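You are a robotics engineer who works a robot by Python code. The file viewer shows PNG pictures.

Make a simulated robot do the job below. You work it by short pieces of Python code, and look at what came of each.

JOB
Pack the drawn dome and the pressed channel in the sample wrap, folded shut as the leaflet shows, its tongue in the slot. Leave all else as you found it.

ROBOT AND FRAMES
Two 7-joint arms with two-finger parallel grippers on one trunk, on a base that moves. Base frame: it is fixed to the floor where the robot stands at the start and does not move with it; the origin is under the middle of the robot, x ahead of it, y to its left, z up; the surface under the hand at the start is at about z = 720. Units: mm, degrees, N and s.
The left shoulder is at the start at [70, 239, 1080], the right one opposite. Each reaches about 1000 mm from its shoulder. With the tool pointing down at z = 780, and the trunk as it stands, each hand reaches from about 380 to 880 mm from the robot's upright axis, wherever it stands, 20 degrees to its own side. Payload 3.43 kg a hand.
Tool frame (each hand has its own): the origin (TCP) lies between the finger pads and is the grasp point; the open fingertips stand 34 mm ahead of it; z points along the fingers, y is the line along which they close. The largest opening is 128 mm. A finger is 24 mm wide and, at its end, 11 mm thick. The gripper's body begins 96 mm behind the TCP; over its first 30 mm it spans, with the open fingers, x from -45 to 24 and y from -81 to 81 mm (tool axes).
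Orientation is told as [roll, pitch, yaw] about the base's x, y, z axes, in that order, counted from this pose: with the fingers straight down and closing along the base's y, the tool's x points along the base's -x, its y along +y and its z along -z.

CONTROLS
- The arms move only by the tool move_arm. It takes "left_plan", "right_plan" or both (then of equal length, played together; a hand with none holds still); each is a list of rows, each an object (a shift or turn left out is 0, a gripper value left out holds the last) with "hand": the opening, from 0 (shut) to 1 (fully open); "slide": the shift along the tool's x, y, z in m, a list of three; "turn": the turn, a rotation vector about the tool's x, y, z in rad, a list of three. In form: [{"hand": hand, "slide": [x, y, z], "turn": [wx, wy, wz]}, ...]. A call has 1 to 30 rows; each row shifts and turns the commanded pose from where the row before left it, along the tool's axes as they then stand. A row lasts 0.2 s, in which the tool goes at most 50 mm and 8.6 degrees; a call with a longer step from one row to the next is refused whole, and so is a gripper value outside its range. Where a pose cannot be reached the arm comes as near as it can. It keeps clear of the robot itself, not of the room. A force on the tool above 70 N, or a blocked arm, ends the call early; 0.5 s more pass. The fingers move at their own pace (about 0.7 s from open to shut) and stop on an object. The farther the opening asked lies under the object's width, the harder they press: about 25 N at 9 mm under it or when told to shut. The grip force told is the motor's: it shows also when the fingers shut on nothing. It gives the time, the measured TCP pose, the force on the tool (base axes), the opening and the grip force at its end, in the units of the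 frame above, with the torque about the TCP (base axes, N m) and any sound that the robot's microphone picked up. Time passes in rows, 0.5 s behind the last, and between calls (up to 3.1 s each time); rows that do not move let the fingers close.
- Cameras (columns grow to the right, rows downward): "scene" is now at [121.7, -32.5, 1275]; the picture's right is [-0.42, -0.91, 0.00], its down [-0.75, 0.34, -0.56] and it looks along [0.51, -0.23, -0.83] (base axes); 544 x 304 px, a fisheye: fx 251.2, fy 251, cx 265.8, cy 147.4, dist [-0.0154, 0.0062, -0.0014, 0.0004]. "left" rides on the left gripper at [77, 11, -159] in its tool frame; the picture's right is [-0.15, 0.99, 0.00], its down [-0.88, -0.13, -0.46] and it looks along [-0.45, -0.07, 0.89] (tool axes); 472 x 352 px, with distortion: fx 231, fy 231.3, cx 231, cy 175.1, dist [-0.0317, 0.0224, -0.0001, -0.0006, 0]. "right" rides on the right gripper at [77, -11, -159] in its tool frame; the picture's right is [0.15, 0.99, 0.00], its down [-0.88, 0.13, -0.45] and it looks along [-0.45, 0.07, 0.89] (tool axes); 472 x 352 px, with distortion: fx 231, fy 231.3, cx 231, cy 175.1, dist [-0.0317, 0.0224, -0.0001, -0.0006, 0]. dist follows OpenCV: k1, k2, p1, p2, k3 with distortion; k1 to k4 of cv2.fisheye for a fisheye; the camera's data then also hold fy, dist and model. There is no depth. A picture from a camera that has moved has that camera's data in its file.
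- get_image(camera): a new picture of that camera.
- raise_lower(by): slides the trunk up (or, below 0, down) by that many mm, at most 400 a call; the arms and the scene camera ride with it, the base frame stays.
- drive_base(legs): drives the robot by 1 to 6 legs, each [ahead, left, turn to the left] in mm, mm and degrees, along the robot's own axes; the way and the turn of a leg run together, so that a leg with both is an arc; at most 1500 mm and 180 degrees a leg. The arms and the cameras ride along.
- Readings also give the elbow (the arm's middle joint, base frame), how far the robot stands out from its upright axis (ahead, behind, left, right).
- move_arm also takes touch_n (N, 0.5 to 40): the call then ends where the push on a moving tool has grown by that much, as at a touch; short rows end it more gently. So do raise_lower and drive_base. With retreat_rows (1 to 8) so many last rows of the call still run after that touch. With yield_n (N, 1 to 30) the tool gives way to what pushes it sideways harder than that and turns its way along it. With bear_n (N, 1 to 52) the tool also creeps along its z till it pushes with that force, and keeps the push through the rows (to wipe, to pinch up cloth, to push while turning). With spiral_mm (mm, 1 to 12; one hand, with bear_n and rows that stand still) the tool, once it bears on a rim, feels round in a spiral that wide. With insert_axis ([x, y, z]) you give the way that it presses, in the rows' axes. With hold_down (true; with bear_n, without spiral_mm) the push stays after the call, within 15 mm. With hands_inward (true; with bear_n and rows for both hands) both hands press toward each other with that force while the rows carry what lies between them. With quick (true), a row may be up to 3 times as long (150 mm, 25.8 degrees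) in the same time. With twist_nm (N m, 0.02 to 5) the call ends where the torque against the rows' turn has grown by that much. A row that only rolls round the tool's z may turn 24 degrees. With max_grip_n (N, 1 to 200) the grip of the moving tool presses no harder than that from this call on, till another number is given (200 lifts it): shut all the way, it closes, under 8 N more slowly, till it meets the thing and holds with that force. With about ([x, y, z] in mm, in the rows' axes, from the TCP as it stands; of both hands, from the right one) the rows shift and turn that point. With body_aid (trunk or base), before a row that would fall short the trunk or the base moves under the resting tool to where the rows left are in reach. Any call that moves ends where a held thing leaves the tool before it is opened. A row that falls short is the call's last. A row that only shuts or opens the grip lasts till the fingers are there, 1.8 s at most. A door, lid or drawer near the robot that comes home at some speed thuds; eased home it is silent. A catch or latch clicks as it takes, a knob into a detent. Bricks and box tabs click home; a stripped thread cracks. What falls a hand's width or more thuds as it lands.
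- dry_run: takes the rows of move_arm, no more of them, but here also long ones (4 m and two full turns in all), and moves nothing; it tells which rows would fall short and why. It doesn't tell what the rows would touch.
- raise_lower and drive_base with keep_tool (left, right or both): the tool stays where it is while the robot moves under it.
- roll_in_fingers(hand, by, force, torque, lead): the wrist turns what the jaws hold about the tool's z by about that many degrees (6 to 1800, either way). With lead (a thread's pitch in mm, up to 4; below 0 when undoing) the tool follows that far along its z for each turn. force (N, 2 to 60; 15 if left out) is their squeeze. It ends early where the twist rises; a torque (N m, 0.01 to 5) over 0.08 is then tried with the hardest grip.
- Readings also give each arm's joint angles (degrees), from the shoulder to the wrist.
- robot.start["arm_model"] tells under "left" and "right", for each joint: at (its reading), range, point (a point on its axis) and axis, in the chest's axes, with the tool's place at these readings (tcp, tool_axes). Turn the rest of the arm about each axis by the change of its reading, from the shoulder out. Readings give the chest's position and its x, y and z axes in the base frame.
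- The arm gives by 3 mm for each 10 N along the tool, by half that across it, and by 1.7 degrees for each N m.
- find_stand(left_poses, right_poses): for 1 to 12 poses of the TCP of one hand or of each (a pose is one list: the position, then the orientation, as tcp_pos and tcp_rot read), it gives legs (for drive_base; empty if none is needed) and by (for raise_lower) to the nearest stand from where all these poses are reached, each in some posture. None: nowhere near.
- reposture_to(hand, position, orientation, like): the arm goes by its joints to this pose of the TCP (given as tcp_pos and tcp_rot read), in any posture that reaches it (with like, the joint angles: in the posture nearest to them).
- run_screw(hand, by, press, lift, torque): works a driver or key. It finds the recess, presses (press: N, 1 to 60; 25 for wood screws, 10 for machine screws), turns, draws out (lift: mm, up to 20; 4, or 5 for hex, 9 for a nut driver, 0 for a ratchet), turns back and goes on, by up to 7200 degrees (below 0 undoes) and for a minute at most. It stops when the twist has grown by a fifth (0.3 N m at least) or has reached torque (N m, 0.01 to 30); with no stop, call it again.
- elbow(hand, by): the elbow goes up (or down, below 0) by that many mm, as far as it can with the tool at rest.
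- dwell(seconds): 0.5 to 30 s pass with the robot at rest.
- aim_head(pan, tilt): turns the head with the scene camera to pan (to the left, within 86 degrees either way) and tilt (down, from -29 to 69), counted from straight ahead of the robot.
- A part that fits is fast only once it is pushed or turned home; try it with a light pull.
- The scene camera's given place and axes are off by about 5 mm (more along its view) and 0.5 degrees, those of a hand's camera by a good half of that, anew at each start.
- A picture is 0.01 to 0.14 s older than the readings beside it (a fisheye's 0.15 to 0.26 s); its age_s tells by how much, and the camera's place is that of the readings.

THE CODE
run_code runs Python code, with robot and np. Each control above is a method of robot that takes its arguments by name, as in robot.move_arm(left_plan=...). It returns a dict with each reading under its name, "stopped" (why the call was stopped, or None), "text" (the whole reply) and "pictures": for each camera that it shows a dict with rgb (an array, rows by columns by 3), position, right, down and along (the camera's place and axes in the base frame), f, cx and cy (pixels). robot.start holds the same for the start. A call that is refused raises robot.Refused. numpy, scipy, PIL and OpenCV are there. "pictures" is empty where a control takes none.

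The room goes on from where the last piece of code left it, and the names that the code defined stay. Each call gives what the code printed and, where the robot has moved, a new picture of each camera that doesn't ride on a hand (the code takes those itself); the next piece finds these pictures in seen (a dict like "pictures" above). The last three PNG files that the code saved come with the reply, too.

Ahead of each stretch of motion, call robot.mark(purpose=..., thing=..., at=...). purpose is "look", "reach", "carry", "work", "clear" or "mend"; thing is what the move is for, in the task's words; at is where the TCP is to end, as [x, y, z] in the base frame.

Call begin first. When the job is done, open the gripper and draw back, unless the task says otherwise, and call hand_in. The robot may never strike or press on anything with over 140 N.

Request:
begin()

```text
The code runs in /workdir/runs/start0.
time: 0.0
left_tcp_pos: [670.2, 26.1, 939.7]
left_tcp_rot: [0.1, 0.0, 0.0]
left_force: [0.0, 0.8, 0.4]
left_wrist_torque: [0.01, -0.03, 0.01]
left_grip_width: 127.7
left_grasp_force: 0.2
left_joint angles: [82.7, 9.9, -60.5, 77.1, 75.4, -115.4, 62.0]
left_elbow: [499.9, 283.6, 1042.9]
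right_tcp_pos: [367.8, -372.2, 882.7]
right_tcp_rot: [0.2, 0.0, 0.0]
right_force: [0.6, -0.8, -0.8]
right_wrist_torque: [-0.01, 0.02, 0.01]
right_grip_width: 128.3
right_grasp_force: 0.0
right_joint angles: [46.7, 70.7, -29.7, 141.8, -83.7, 111.8, -114.8]
right_elbow: [206.0, -637.0, 994.5]
trunk travel left (down, up): [-560.0, 380.0]
robot x, y, heading: [0.4, -0.6, -0.2]
stands out: [727.0, 299.0, 367.0, 722.0]
chest position: [3.6, -2.2, 1079.2]
chest axes: [[1.0, 0.0, -0.0038], [0.0, 1.0, 0.0016], [0.0038, -0.0016, 1.0]]
head pan, tilt: [-24.5, 55.6]
at 0 s; pictures: scene
```

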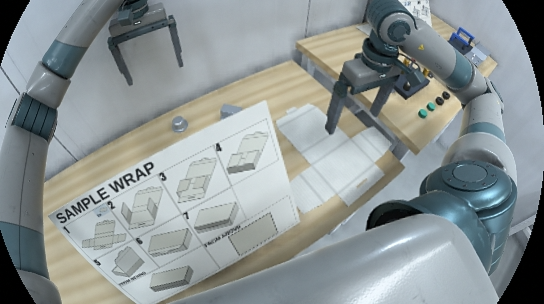

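```python
from PIL import Image
import cv2, json
print(robot.start.keys())
print([m for m in dir(robot) if not m.startswith('_')])
def save(p,name,scale=3,crop=None):
    im=Image.fromarray(p['rgb'])
    if crop: im=im.crop(crop)
    im=im.resize((int(im.width*scale),int(im.height*scale)),Image.LANCZOS); im.save(name)
pics={}
for c in ['scene','left','right']:
    r=robot.get_image(camera=c)
    p=r['pictures'][c]; pics[c]=p
    print(c,{k:v for k,v in p.items() if k!='rgb'})
    save(p,c+'.png',3)
print(robot.start['arm_model'])
```

```text
dict_keys(['stopped', 'text', 'time', 'left_tcp_pos', 'left_tcp_rot', 'left_force', 'left_wrist_torque', 'left_grip_width', 'left_grasp_force', 'left_joint angles', 'left_elbow', 'right_tcp_pos', 'right_tcp_rot', 'right_force', 'right_wrist_torque', 'right_grip_width', 'right_grasp_force', 'right_joint angles', 'right_elbow', 'trunk travel left (down, up)', 'robot x, y, heading', 'stands out', 'chest position', 'chest axes', 'head pan, tilt', 'pictures', 'arm_model'])
['Refused', 'start']
scene {'position': array([ 121.7,  -32.5, 1275. ]), 'right': array([-4.152e-01, -9.097e-01,  1.000e-04]), 'down': array([-0.7531,  0.3436, -0.5611]), 'along': array([ 0.5104, -0.2331, -0.8278]), 'f': 251.2, 'cx': 265.8, 'cy': 147.4, 'fy': 251.0, 'dist': array([-0.0154,  0.0062, -0.0014,  0.0004]), 'model': 'fisheye', 'age_s': 0.244}
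left {'position': array([ 595.6,   38.1, 1098.8]), 'right': array([0.1468, 0.9891, 0.0021]), 'down': array([ 0.8809, -0.1316,  0.4546]), 'along': array([ 0.45  , -0.0649, -0.8906]), 'f': 231.0, 'cx': 231.0, 'cy': 175.1, 'fy': 231.3, 'dist': array([-0.0317,  0.0224, -0.0001, -0.0006,  0.    ]), 'model': 'radial', 'age_s': 0.041}
right {'position': array([ 291.3, -382.7, 1041.2]), 'right': array([-1.451e-01,  9.894e-01,  9.000e-04]), 'down': array([0.881 , 0.1288, 0.4552]), 'along': array([ 0.4503,  0.0669, -0.8904]), 'f': 231.0, 'cx': 231.0, 'cy': 175.1, 'fy': 231.3, 'dist': array([-0.0317,  0.0224, -0.0001, -0.0006,  0.    ]), 'model': 'radial', 'age_s': 0.021}
{'left': {'at': [82.73, 9.88, -60.49, 77.13, 75.35, -115.38, 62.02], 'range': [[-66.0, 170.0], [-23.0, 147.0], [-147.0, 147.0], [2.0, 144.0], [-164.0, 164.0], [-115.0, 115.0], [-172.0, 172.0]], 'point': [[65.9, 165.0, 0.3], [65.9, 241.2, 0.2], [191.5, 263.2, -15.3], [491.6, 286.6, -36.3], [566.5, 212.4, 3.1], [662.9, 30.0, 102.2], [663.2, 29.9, 47.2]], 'axis': [[0.0, -1.0, 0.0016], [0.1227, 0.0016, 0.9924], [-0.9777, -0.1713, 0.1212], [-0.023, -0.4867, -0.8733], [-0.4211, 0.797, -0.4331], [-0.8831, -0.4692, -0.0049], [-0.0066, 0.0021, 1.0]], 'slides': [False, False, False, False, False, False, False], 'tcp': [664.4, 29.5, -133.8], 'tool_axes': [[-1.0, 0.0, -0.0066], [0.0, 1.0, -0.0021], [0.0066, -0.0021, -1.0]]}, 'right': {'at': [46.74, 70.67, -29.68, 141.8, -83.67, 111.77, -114.85], 'range': [[-66.0, 170.0], [-23.0, 147.0], [-147.0, 147.0], [2.0, 144.0], [-164.0, 164.0], [-115.0, 115.0], [-172.0, 172.0]], 'point': [[65.9, -161.6, 0.9], [65.9, -237.7, 1.0], [97.0, -359.0, -27.8], [200.0, -636.7, -84.8], [270.6, -560.7, -41.2], [359.4, -367.7, 43.8], [359.8, -367.8, -11.2]], 'axis': [[0.0, -1.0, 0.0016], [-0.6825,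 -0.0012, -0.7309], [0.2419, -0.944, -0.2244], [-0.2612, -0.2861, 0.9219], [0.3877, 0.8435, 0.3717], [-0.9074, 0.4202, -0.0071], [0.0068, -0.0023, -1.0]], 'slides': [False, False, False, False, False, False, False], 'tcp': [361.0, -368.2, -192.2], 'tool_axes': [[-1.0, 0.0, -0.0068], [0.0, 1.0, -0.0023], [0.0068, -0.0023, -1.0]]}}
at 0 s; pictures: scene.png, left.png, right.png
```

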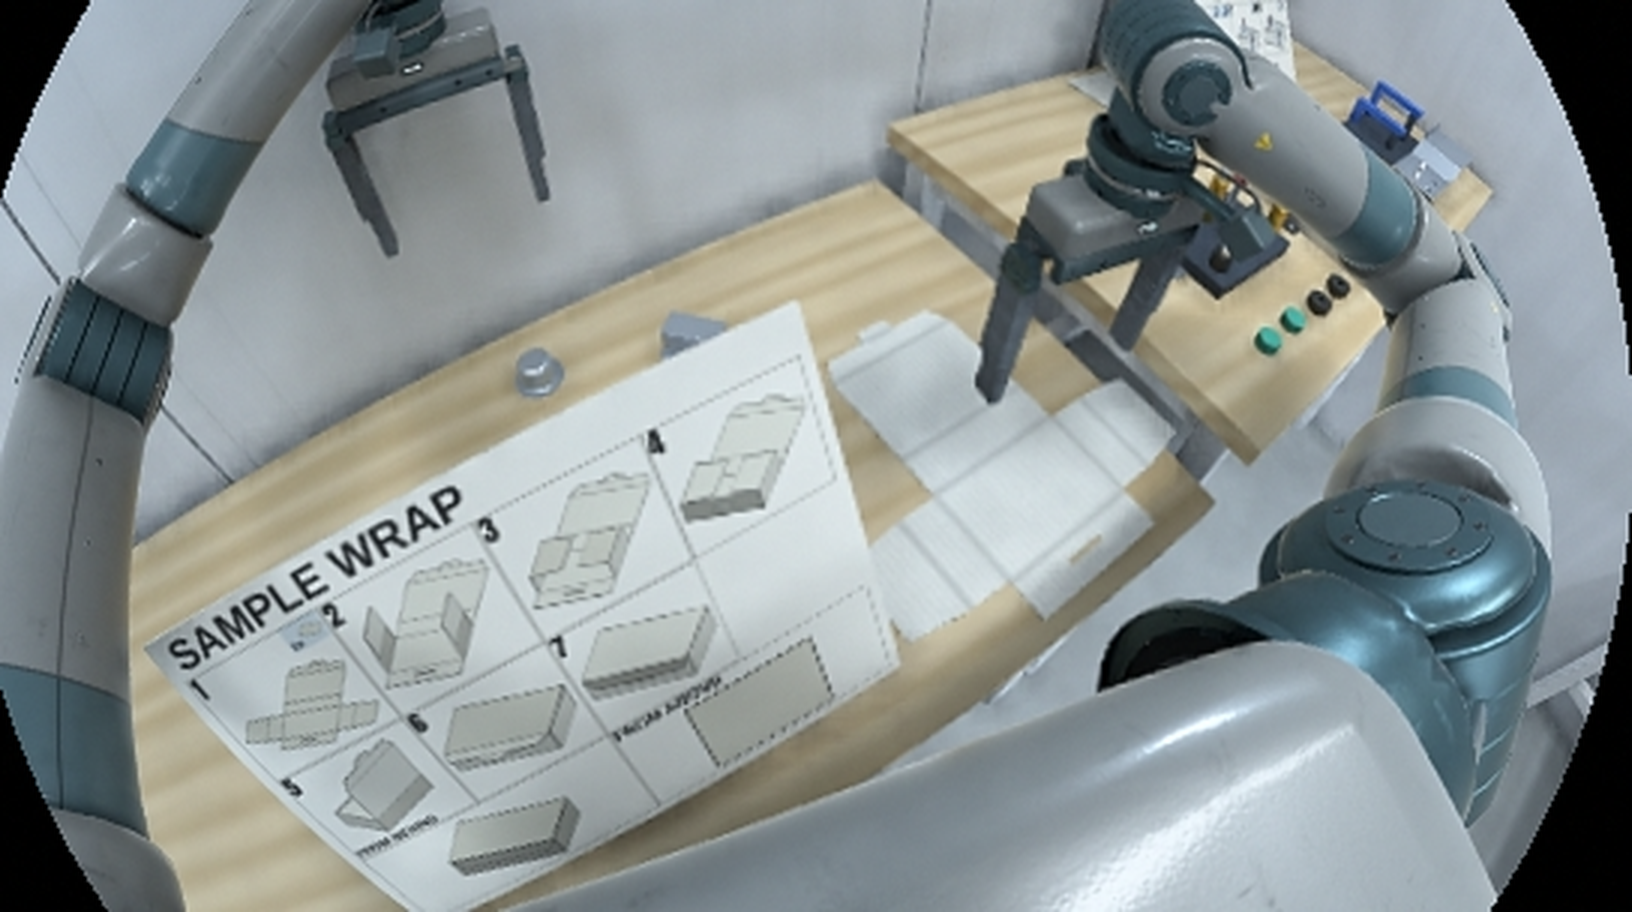

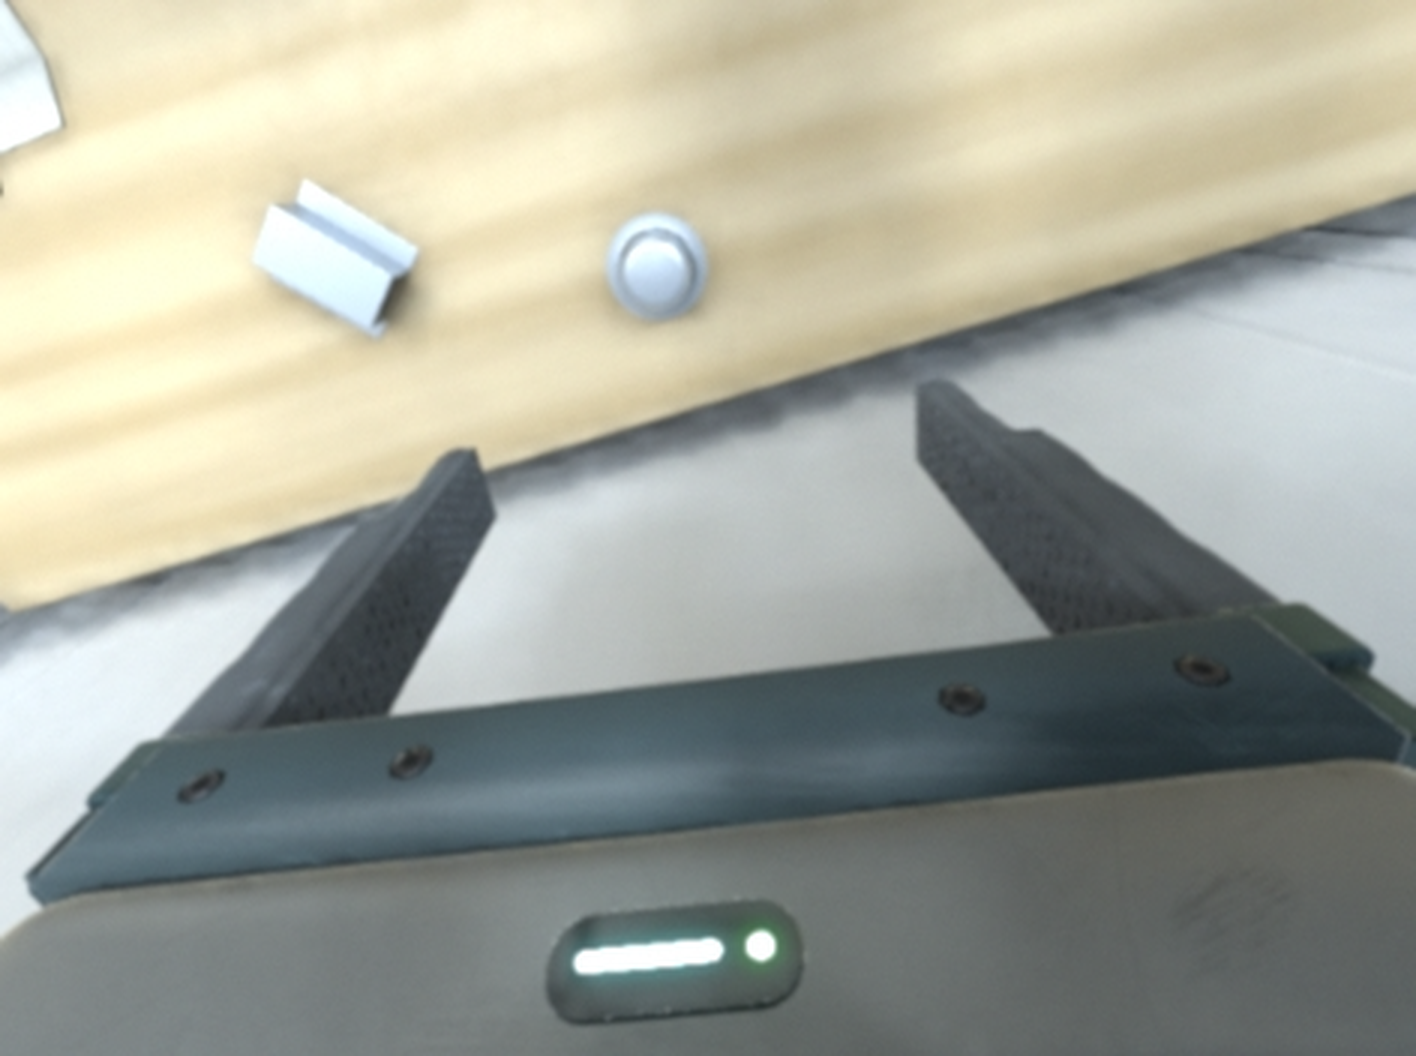

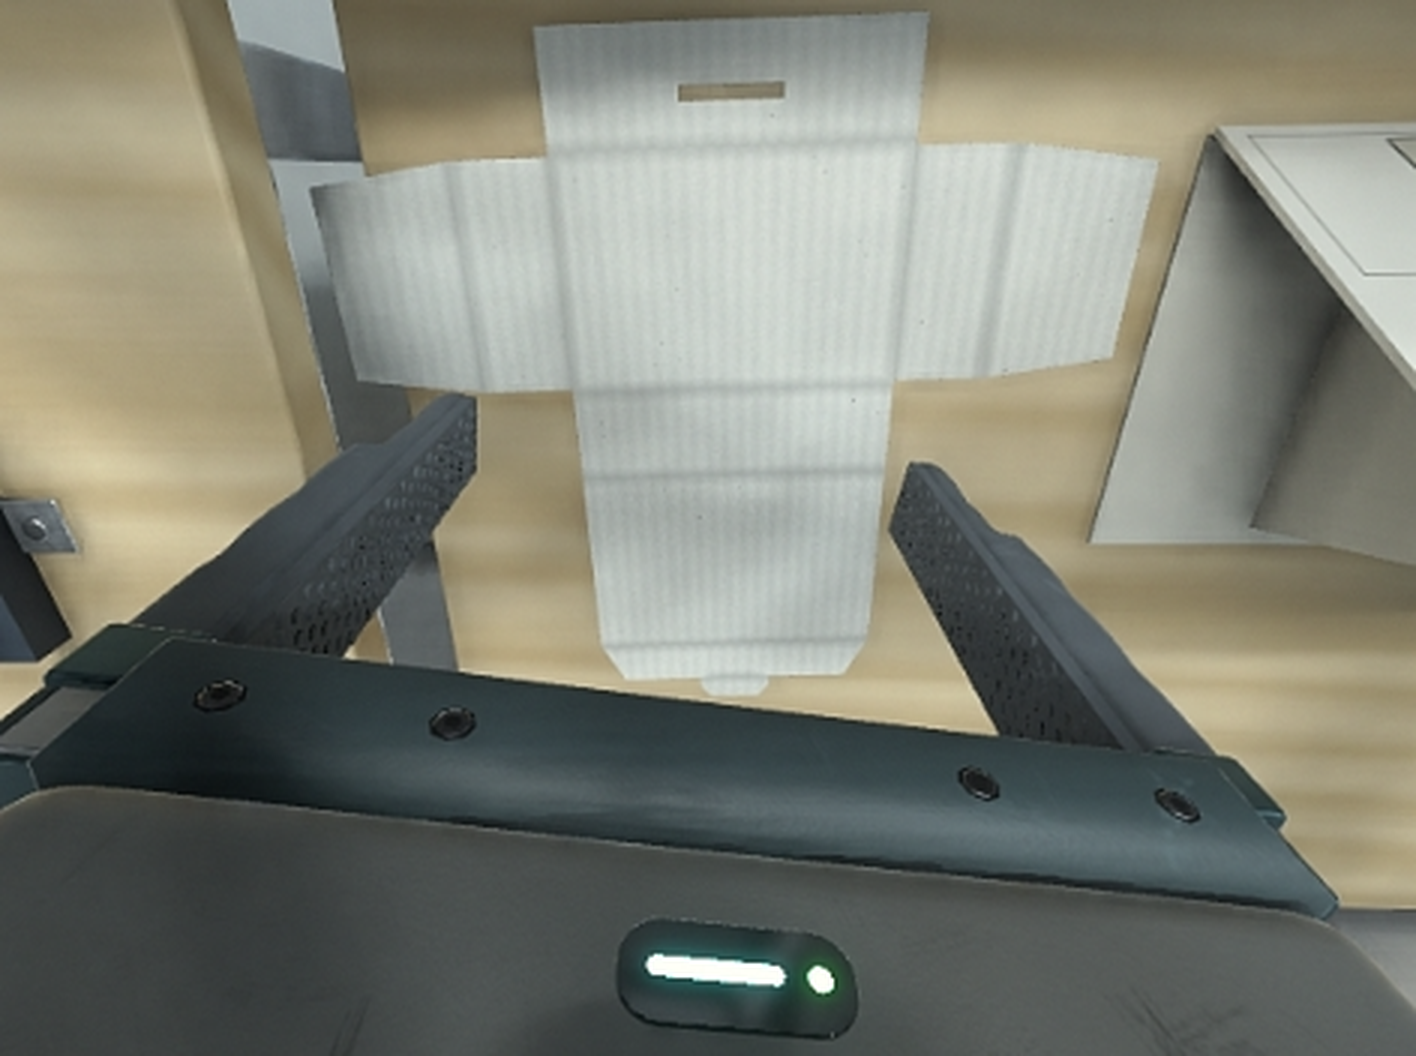

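```python
def Kd(p):
    return np.array([[p['f'],0,p['cx']],[0,p['fy'],p['cy']],[0,0,1.]]), np.array(p['dist'],float)
def Rc(p): return np.array([p['right'],p['down'],p['along']],float)
def ray(p,uv):
    K,d=Kd(p); pts=np.array(uv,float).reshape(-1,1,2)
    n=(cv2.fisheye.undistortPoints(pts,K,d) if p['model']=='fisheye' else cv2.undistortPoints(pts,K,d)).reshape(-1,2)
    v=np.c_[n,np.ones(len(n))]@Rc(p)
    return v/np.linalg.norm(v,axis=1,keepdims=True)
def onz(p,uv,z):
    v=ray(p,uv); o=np.array(p['position'],float)
    return o+v*((z-o[2])/v[:,2])[:,None]
def proj(p,P):
    K,d=Kd(p); X=(np.array(P,float).reshape(-1,3)-p['position'])@Rc(p).T
    if p['model']=='fisheye':
        r=np.hypot(X[:,0],X[:,1]); th=np.arctan2(r,X[:,2]); td=th*(1+d[0]*th**2+d[1]*th**4+d[2]*th**6+d[3]*th**8)
        s=td/np.maximum(r,1e-9); return np.c_[K[0,0]*X[:,0]*s+K[0,2],K[1,1]*X[:,1]*s+K[1,2]]
    x=X[:,0]/X[:,2]; y=X[:,1]/X[:,2]; r2=x*x+y*y; k=1+d[0]*r2+d[1]*r2**2+d[4]*r2**3
    xd=x*k+2*d[2]*x*y+d[3]*(r2+2*x*x); yd=y*k+d[2]*(r2+2*y*y)+2*d[3]*x*y
    o=np.c_[K[0,0]*xd+K[0,2],K[1,1]*yd+K[1,2]]; o[X[:,2]<=0]=-1e4
    return o
def tri(obs):
    A=np.zeros((3,3));b=np.zeros(3)
    for p,uv in obs:
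        v=ray(p,[uv])[0];M=np.eye(3)-np.outer(v,v);A+=M;b+=M@p['position']
    X=np.linalg.solve(A,b)
    return X,[np.round(proj(p,[X])[0]-uv,1) for p,uv in obs]
def grab(c,n=1):
    ims=[]
    for i in range(n):
        p=robot.get_image(camera=c)['pictures'][c]; ims.append(p['rgb'].astype(float))
    p=dict(p); p['rgb']=np.clip(np.mean(ims,0),0,255).astype(np.uint8); return p
def ortho(p,xr,yr,z,res=0.5):
    xs=np.arange(xr[1],xr[0],-res); ys=np.arange(yr[1],yr[0],-res)
    X,Y=np.meshgrid(xs,ys,indexing='ij')
    uv=proj(p,np.c_[X.ravel(),Y.ravel(),np.full(X.size,z)]).astype(np.float32)
    im=cv2.remap(p['rgb'],uv[:,0].reshape(X.shape),uv[:,1].reshape(X.shape),cv2.INTER_CUBIC)
    im=np.ascontiguousarray(im)
    for x in range(int(np.ceil(xr[0]/50)*50),int(xr[1]),50):
        r=int((xr[1]-x)/res); cv2.line(im,(0,r),(12,r),(255,0,0),1); cv2.putText(im,str(x),(14,r+4),0,0.4,(255,0,0))
        for y in range(int(np.ceil(yr[0]/50)*50),int(yr[1]),50):
            c=int((yr[1]-y)/res); cv2.drawMarker(im,(c,r),(255,0,0),cv2.MARKER_CROSS,5,1)
    for y in range(int(np.ceil(yr[0]/50)*50),int(yr[1]),50):
        c=int((yr[1]-y)/res); cv2.putText(im,str(y),(c-14,14),0,0.4,(255,0,0))
    return im
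S0=grab('scene',8); L0=grab('left',4); R0=grab('right',4)
# leaflet rectification
c=np.array([[145,648],[797,301],[899,664],[470,945]])/3.
K,d=Kd(S0)
n=cv2.fisheye.undistortPoints(c.reshape(-1,1,2),K,d).reshape(-1,2)
print(n)
W,H=1600,1150
Hm=cv2.getPerspectiveTransform(np.float32([[0,0],[W,0],[W,H],[0,H]]),np.float32(n))
U,V=np.meshgrid(np.arange(W),np.arange(H)); q=np.c_[U.ravel(),V.ravel(),np.ones(U.size)]@Hm.T; q/=q[:,2:]
uv=proj(S0,S0['position']+100*q@Rc(S0)).astype(np.float32)
im=cv2.remap(S0['rgb'],uv[:,0].reshape(H,W),uv[:,1].reshape(H,W),cv2.INTER_LANCZOS4)
Image.fromarray(im).save('leaf.png')
Image.fromarray(ortho(R0,(200,750),(-680,-80),720)).save('o1.png')
Image.fromarray(ortho(S0,(150,900),(-750,350),720,0.8)).save('o2.png')
```

```text
[[-1.24263454e+00  3.92302207e-01]
 [-5.37389686e-04 -1.89849713e-01]
 [ 1.39975742e-01  3.05820451e-01]
 [-5.64644753e-01  8.67836285e-01]]
at 0 s; pictures: leaf.png, o1.png, o2.png
```

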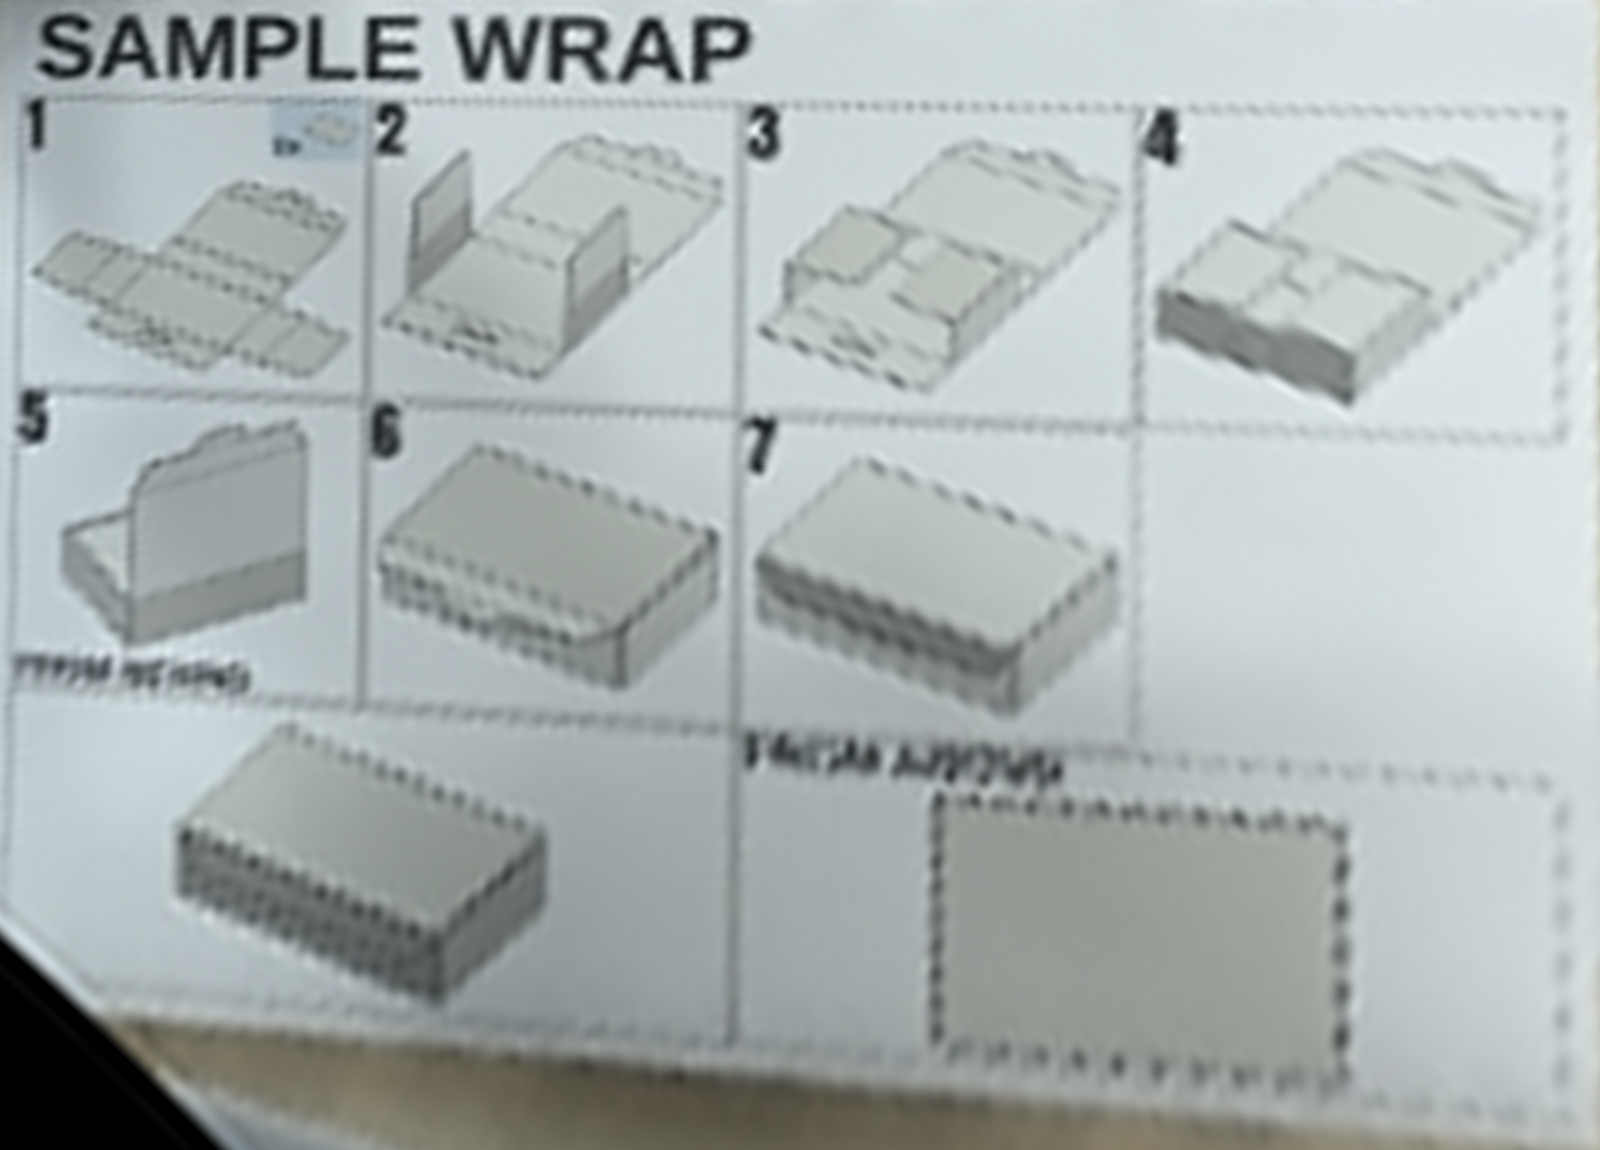

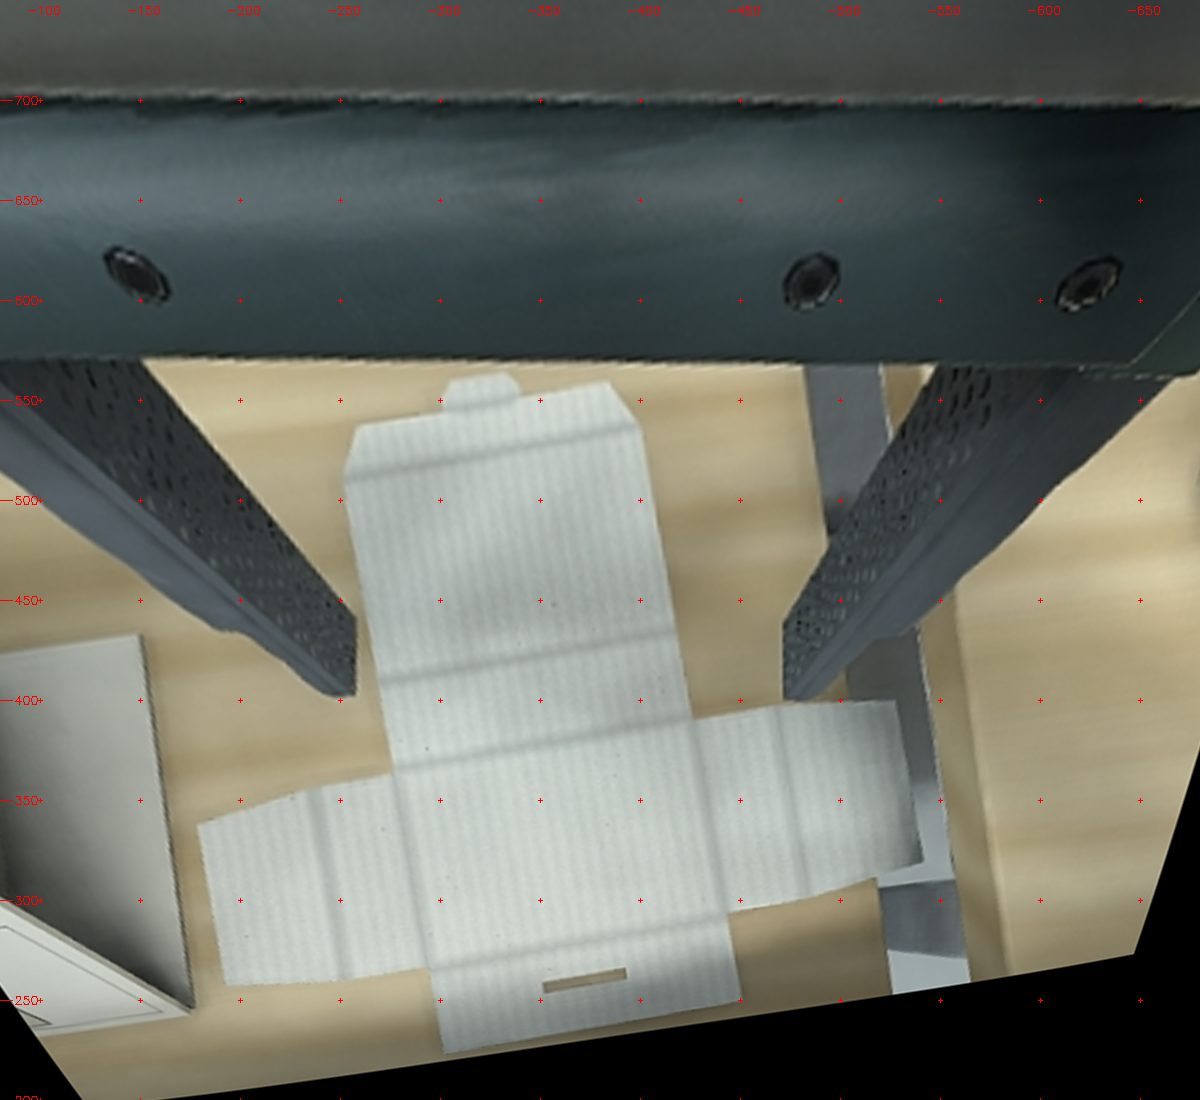

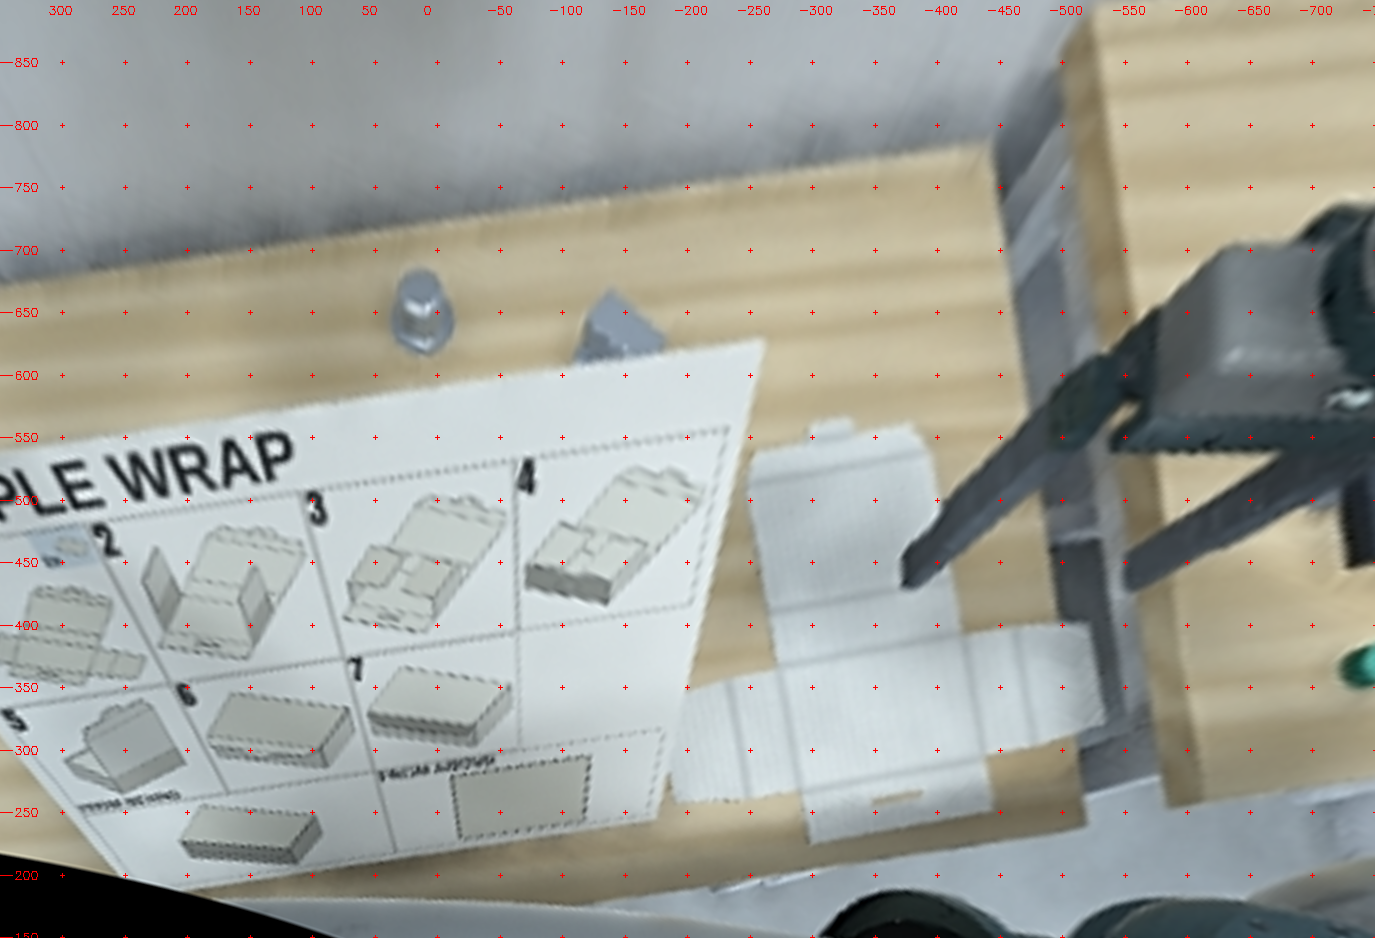

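```python
def zoom(p,box,s=10,grid=10,marks=None,gain=1.0):
    x0,y0,x1,y1=box
    im=cv2.resize(p['rgb'][y0:y1,x0:x1],None,fx=s,fy=s,interpolation=cv2.INTER_CUBIC)
    im=np.ascontiguousarray(np.clip(im*gain,0,255).astype(np.uint8))
    for x in range((x0//grid+1)*grid,x1,grid):
        c=int((x-x0+.5)*s); cv2.line(im,(c,0),(c,8),(255,0,0)); cv2.putText(im,str(x),(c-12,20),0,0.4,(255,0,0))
        for y in range((y0//grid+1)*grid,y1,grid): cv2.circle(im,(c,int((y-y0+.5)*s)),1,(255,0,0),-1)
    for y in range((y0//grid+1)*grid,y1,grid):
        r=int((y-y0+.5)*s); cv2.line(im,(0,r),(8,r),(255,0,0)); cv2.putText(im,str(y),(10,r+4),0,0.4,(255,0,0))
    if marks is not None:
        for poly in marks:
            poly=np.array(poly,float).reshape(-1,3)
            if len(poly)>1: poly=np.concatenate([np.linspace(a,b,8) for a,b in zip(poly[:-1],poly[1:])])
            q=((proj(p,poly)-[x0,y0]+.5)*s).round().astype(np.int32)
            if len(q)>1: cv2.polylines(im,[q],False,(0,255,0),1,cv2.LINE_AA)
            else: cv2.drawMarker(im,tuple(int(a) for a in q[0]),(0,255,0),cv2.MARKER_CROSS,9,1)
    return im
def sv(im,n): Image.fromarray(im).save(n)
sv(zoom(L0,(70,45,250,125),8),'a.png')
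sv(zoom(S0,(160,90,340,145),8),'b.png')
sv(zoom(S0,(270,30,440,220),6),'c.png')
```

```text
at 0 s; pictures: a.png, b.png, c.png
```

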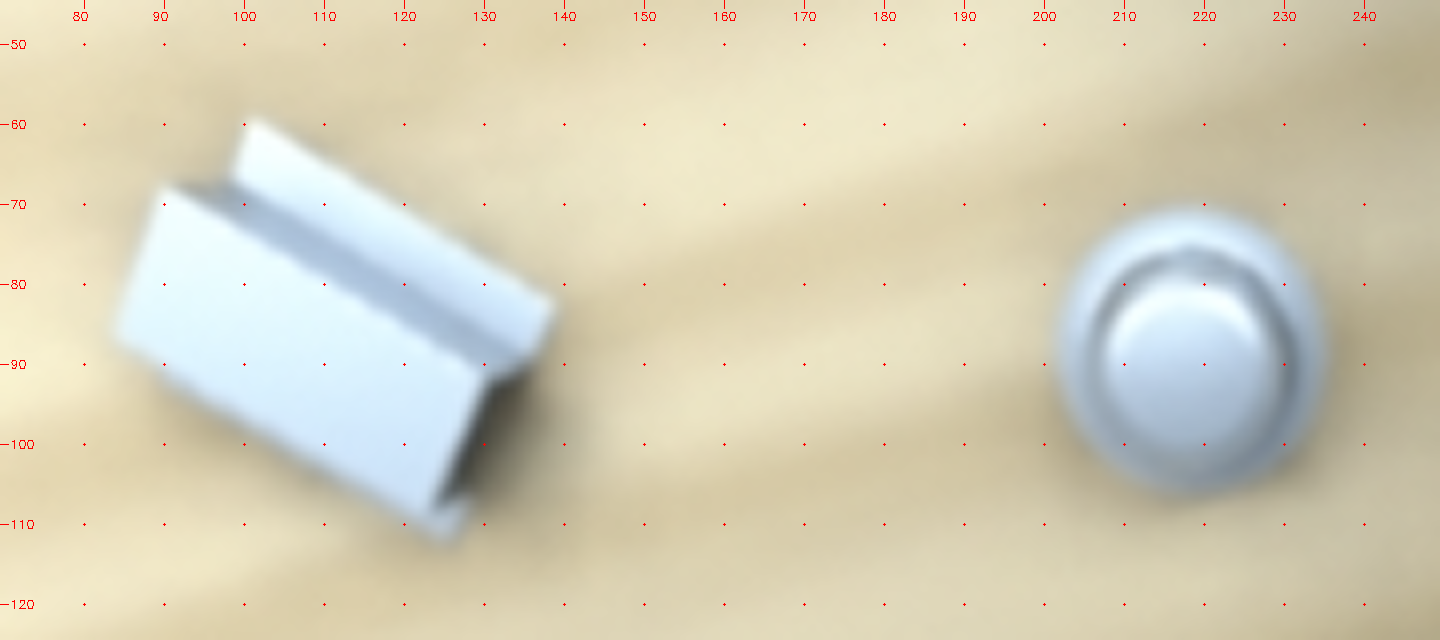

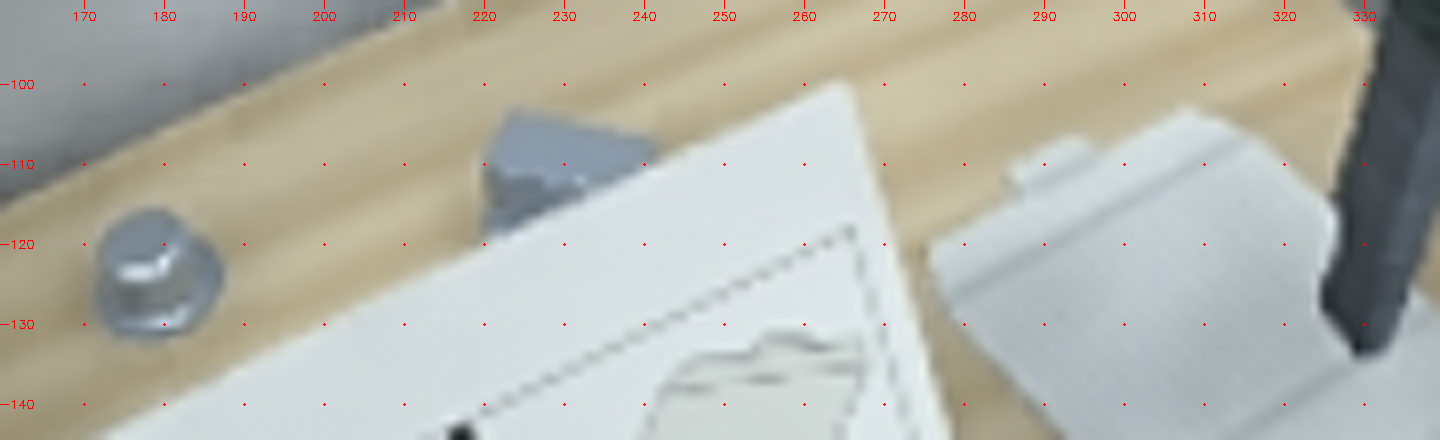

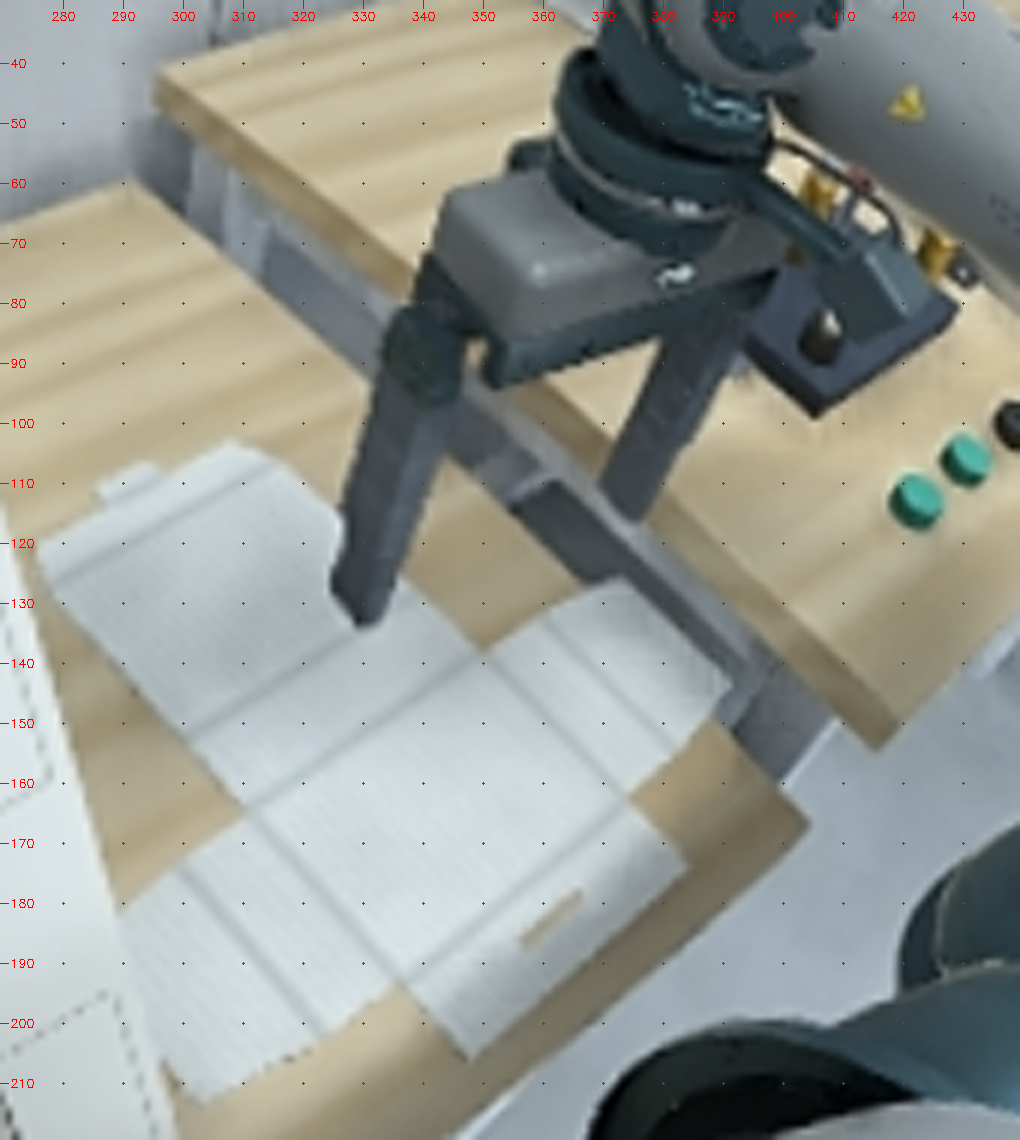

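```python
np.set_printoptions(precision=1,suppress=True,linewidth=160)
print('dome flange',onz(L0,[(218.5,88.2),(201.5,88),(235.5,88),(218.5,69.5),(218.5,107)],721))
print('dome top',tri([(L0,(217.6,90.5)),(S0,(177.6,119.5))]), tri([(L0,(218.5,88.2)),(S0,(179.3,124.5))]))
print('dome wall',onz(L0,[(205.3,89),(232,89)],722),onz(L0,[(207.5,90),(228,90)],748))
print('chan flange',onz(L0,[(101,58.5),(139.5,82),(125.8,113)],721))
print('chan top',tri([(L0,(124,108.5)),(S0,(223.5,102.8))]),tri([(L0,(130.3,91.3)),(S0,(219.7,110))]))
for z in (742,745,748): print(z,onz(L0,[(89.8,67),(130.3,91.3),(124,108.5),(83.3,86.5)],z))
print('wall foot',onz(L0,[(98.3,67),(136,89.5)],721))
# wrap corners right cam vs scene
prs={'fwL':((929,11),(347.7,206.3)),'fwR':((534,28),(384.3,174)),'rfF':((311,188),(391.3,143.3)),'rfB':((358,379),(373.5,125.7)),'bBR':((572,389),(350.2,138.3)),'bBL':((893,381),(310.5,164.3)),'bFL':((918,143),(336,193.5)),'bFR':((547,157),(373.7,162)),'lfR':((624,680),(308,102.7)),'lfL':((845,673),(275.7,120)),'leftF':((1159,160),(303,214))}
for k,(a,b) in prs.items():
    a=(np.array(a)+.5)/3-.5
    print(k,tri([(R0,a),(S0,np.array(b))]))
# second table edge lines
for z in (720,740,760,780):
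    print(z,onz(S0,[(419,148),(296,42)],z),onz(R0,[(175/3,0),(305/3,480/3)],z))
sv(zoom(R0,(90,0,400,140),5),'a.png')
sv(zoom(R0,(180,120,320,240),9),'b.png')
sv(zoom(L0,(0,0,60,80),10),'c.png')
```

```text
dome flange [[634.6  13.6 721. ]
 [630.5 -12.3 721. ]
 [638.2  39.6 721. ]
 [608.5  18.1 721. ]
 [662.7   8.7 721. ]]
dome top (array([634.4,  12. , 754.3]), [array([-1.4,  0.5]), array([-0.6,  0.4])]) (array([633.7,  12.6, 732.9]), [array([-1.1,  0.4]), array([-0.5,  0.3])])
dome wall [[632.7  -6.7 722. ]
 [638.8  34.1 722. ]] [[631.9  -0.7 748. ]
 [636.3  28.5 748. ]]
chan flange [[ 568.  -150.2  721. ]
 [ 607.6 -104.5  721. ]
 [ 649.5 -141.6  721. ]]
chan top (array([ 639.4, -130.7,  750.1]), [array([-1.5,  0.8]), array([-0.5,  0.6])]) (array([ 617.2, -112.3,  750.2]), [array([-1. ,  0.5]), array([-0.4,  0.4])])
742 [[ 577.4 -159.6  742. ]
 [ 617.2 -114.1  742. ]
 [ 639.6 -132.   742. ]
 [ 600.4 -179.9  742. ]]
745 [[ 577.5 -158.   745. ]
 [ 617.  -112.8  745. ]
 [ 639.2 -130.6  745. ]
 [ 600.4 -178.1  745. ]]
748 [[ 577.7 -156.3  748. ]
 [ 616.9 -111.5  748. ]
 [ 638.9 -129.1  748. ]
 [ 600.4 -176.2  748. ]]
wall foot [[ 578.2 -158.7  721. ]
 [ 617.3 -113.4  721. ]]
fwL (array([ 223.9, -300.2,  716.4]), [array([0.3, 1.7]), array([0.6, 0.3])])
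fwR (array([ 251.8, -450.2,  713.7]), [array([1.2, 2.4]), array([0.8, 0.3])])
rfF (array([ 322.7, -541.7,  713.4]), [array([2. , 2.6]), array([1. , 0.4])])
rfB (array([ 404.6, -531.5,  708.8]), [array([0.3, 0.9]), array([0.3, 0.3])])
bBR (array([ 394.4, -426.9,  711.8]), [array([0.3, 1.4]), array([0.5, 0.5])])
bBL (array([ 367.5, -274.3,  715.2]), [array([0.1, 1.7]), array([0.6, 0.7])])
bFL (array([ 267.4, -291.5,  715.6]), [array([0.2, 1.2]), array([0.4, 0.3])])
bFR (array([ 296.1, -442.6,  715.6]), [array([1. , 2.2]), array([0.8, 0.4])])
lfR (array([ 570.4, -384.7,  708.7]), [array([-0.1,  0.4]), array([0.1, 0.2])])
lfL (array([ 540.1, -255.6,  717. ]), [array([-0.1,  0.7]), array([0.1, 0.4])])
leftF (array([ 257.8, -190.7,  717.2]), [array([-0. ,  0.5]), array([0.2, 0.1])])
720 [[ 266.5 -616.   720. ]
 [ 889.8 -519.9  720. ]] [[ 262.4 -583.7  720. ]
 [ 456.7 -556.9  720. ]]
740 [[ 261.3 -595.   740. ]
 [ 862.1 -502.3  740. ]] [[ 264.2 -571.2  740. ]
 [ 446.4 -546.   740. ]]
760 [[ 256.  -574.   760. ]
 [ 834.4 -484.7  760. ]] [[ 266.  -558.7  760. ]
 [ 436.1 -535.2  760. ]]
780 [[ 250.8 -553.   780. ]
 [ 806.7 -467.2  780. ]] [[ 267.8 -546.1  780. ]
 [ 425.8 -524.3  780. ]]
at 0 s; pictures: a.png, b.png, c.png
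```

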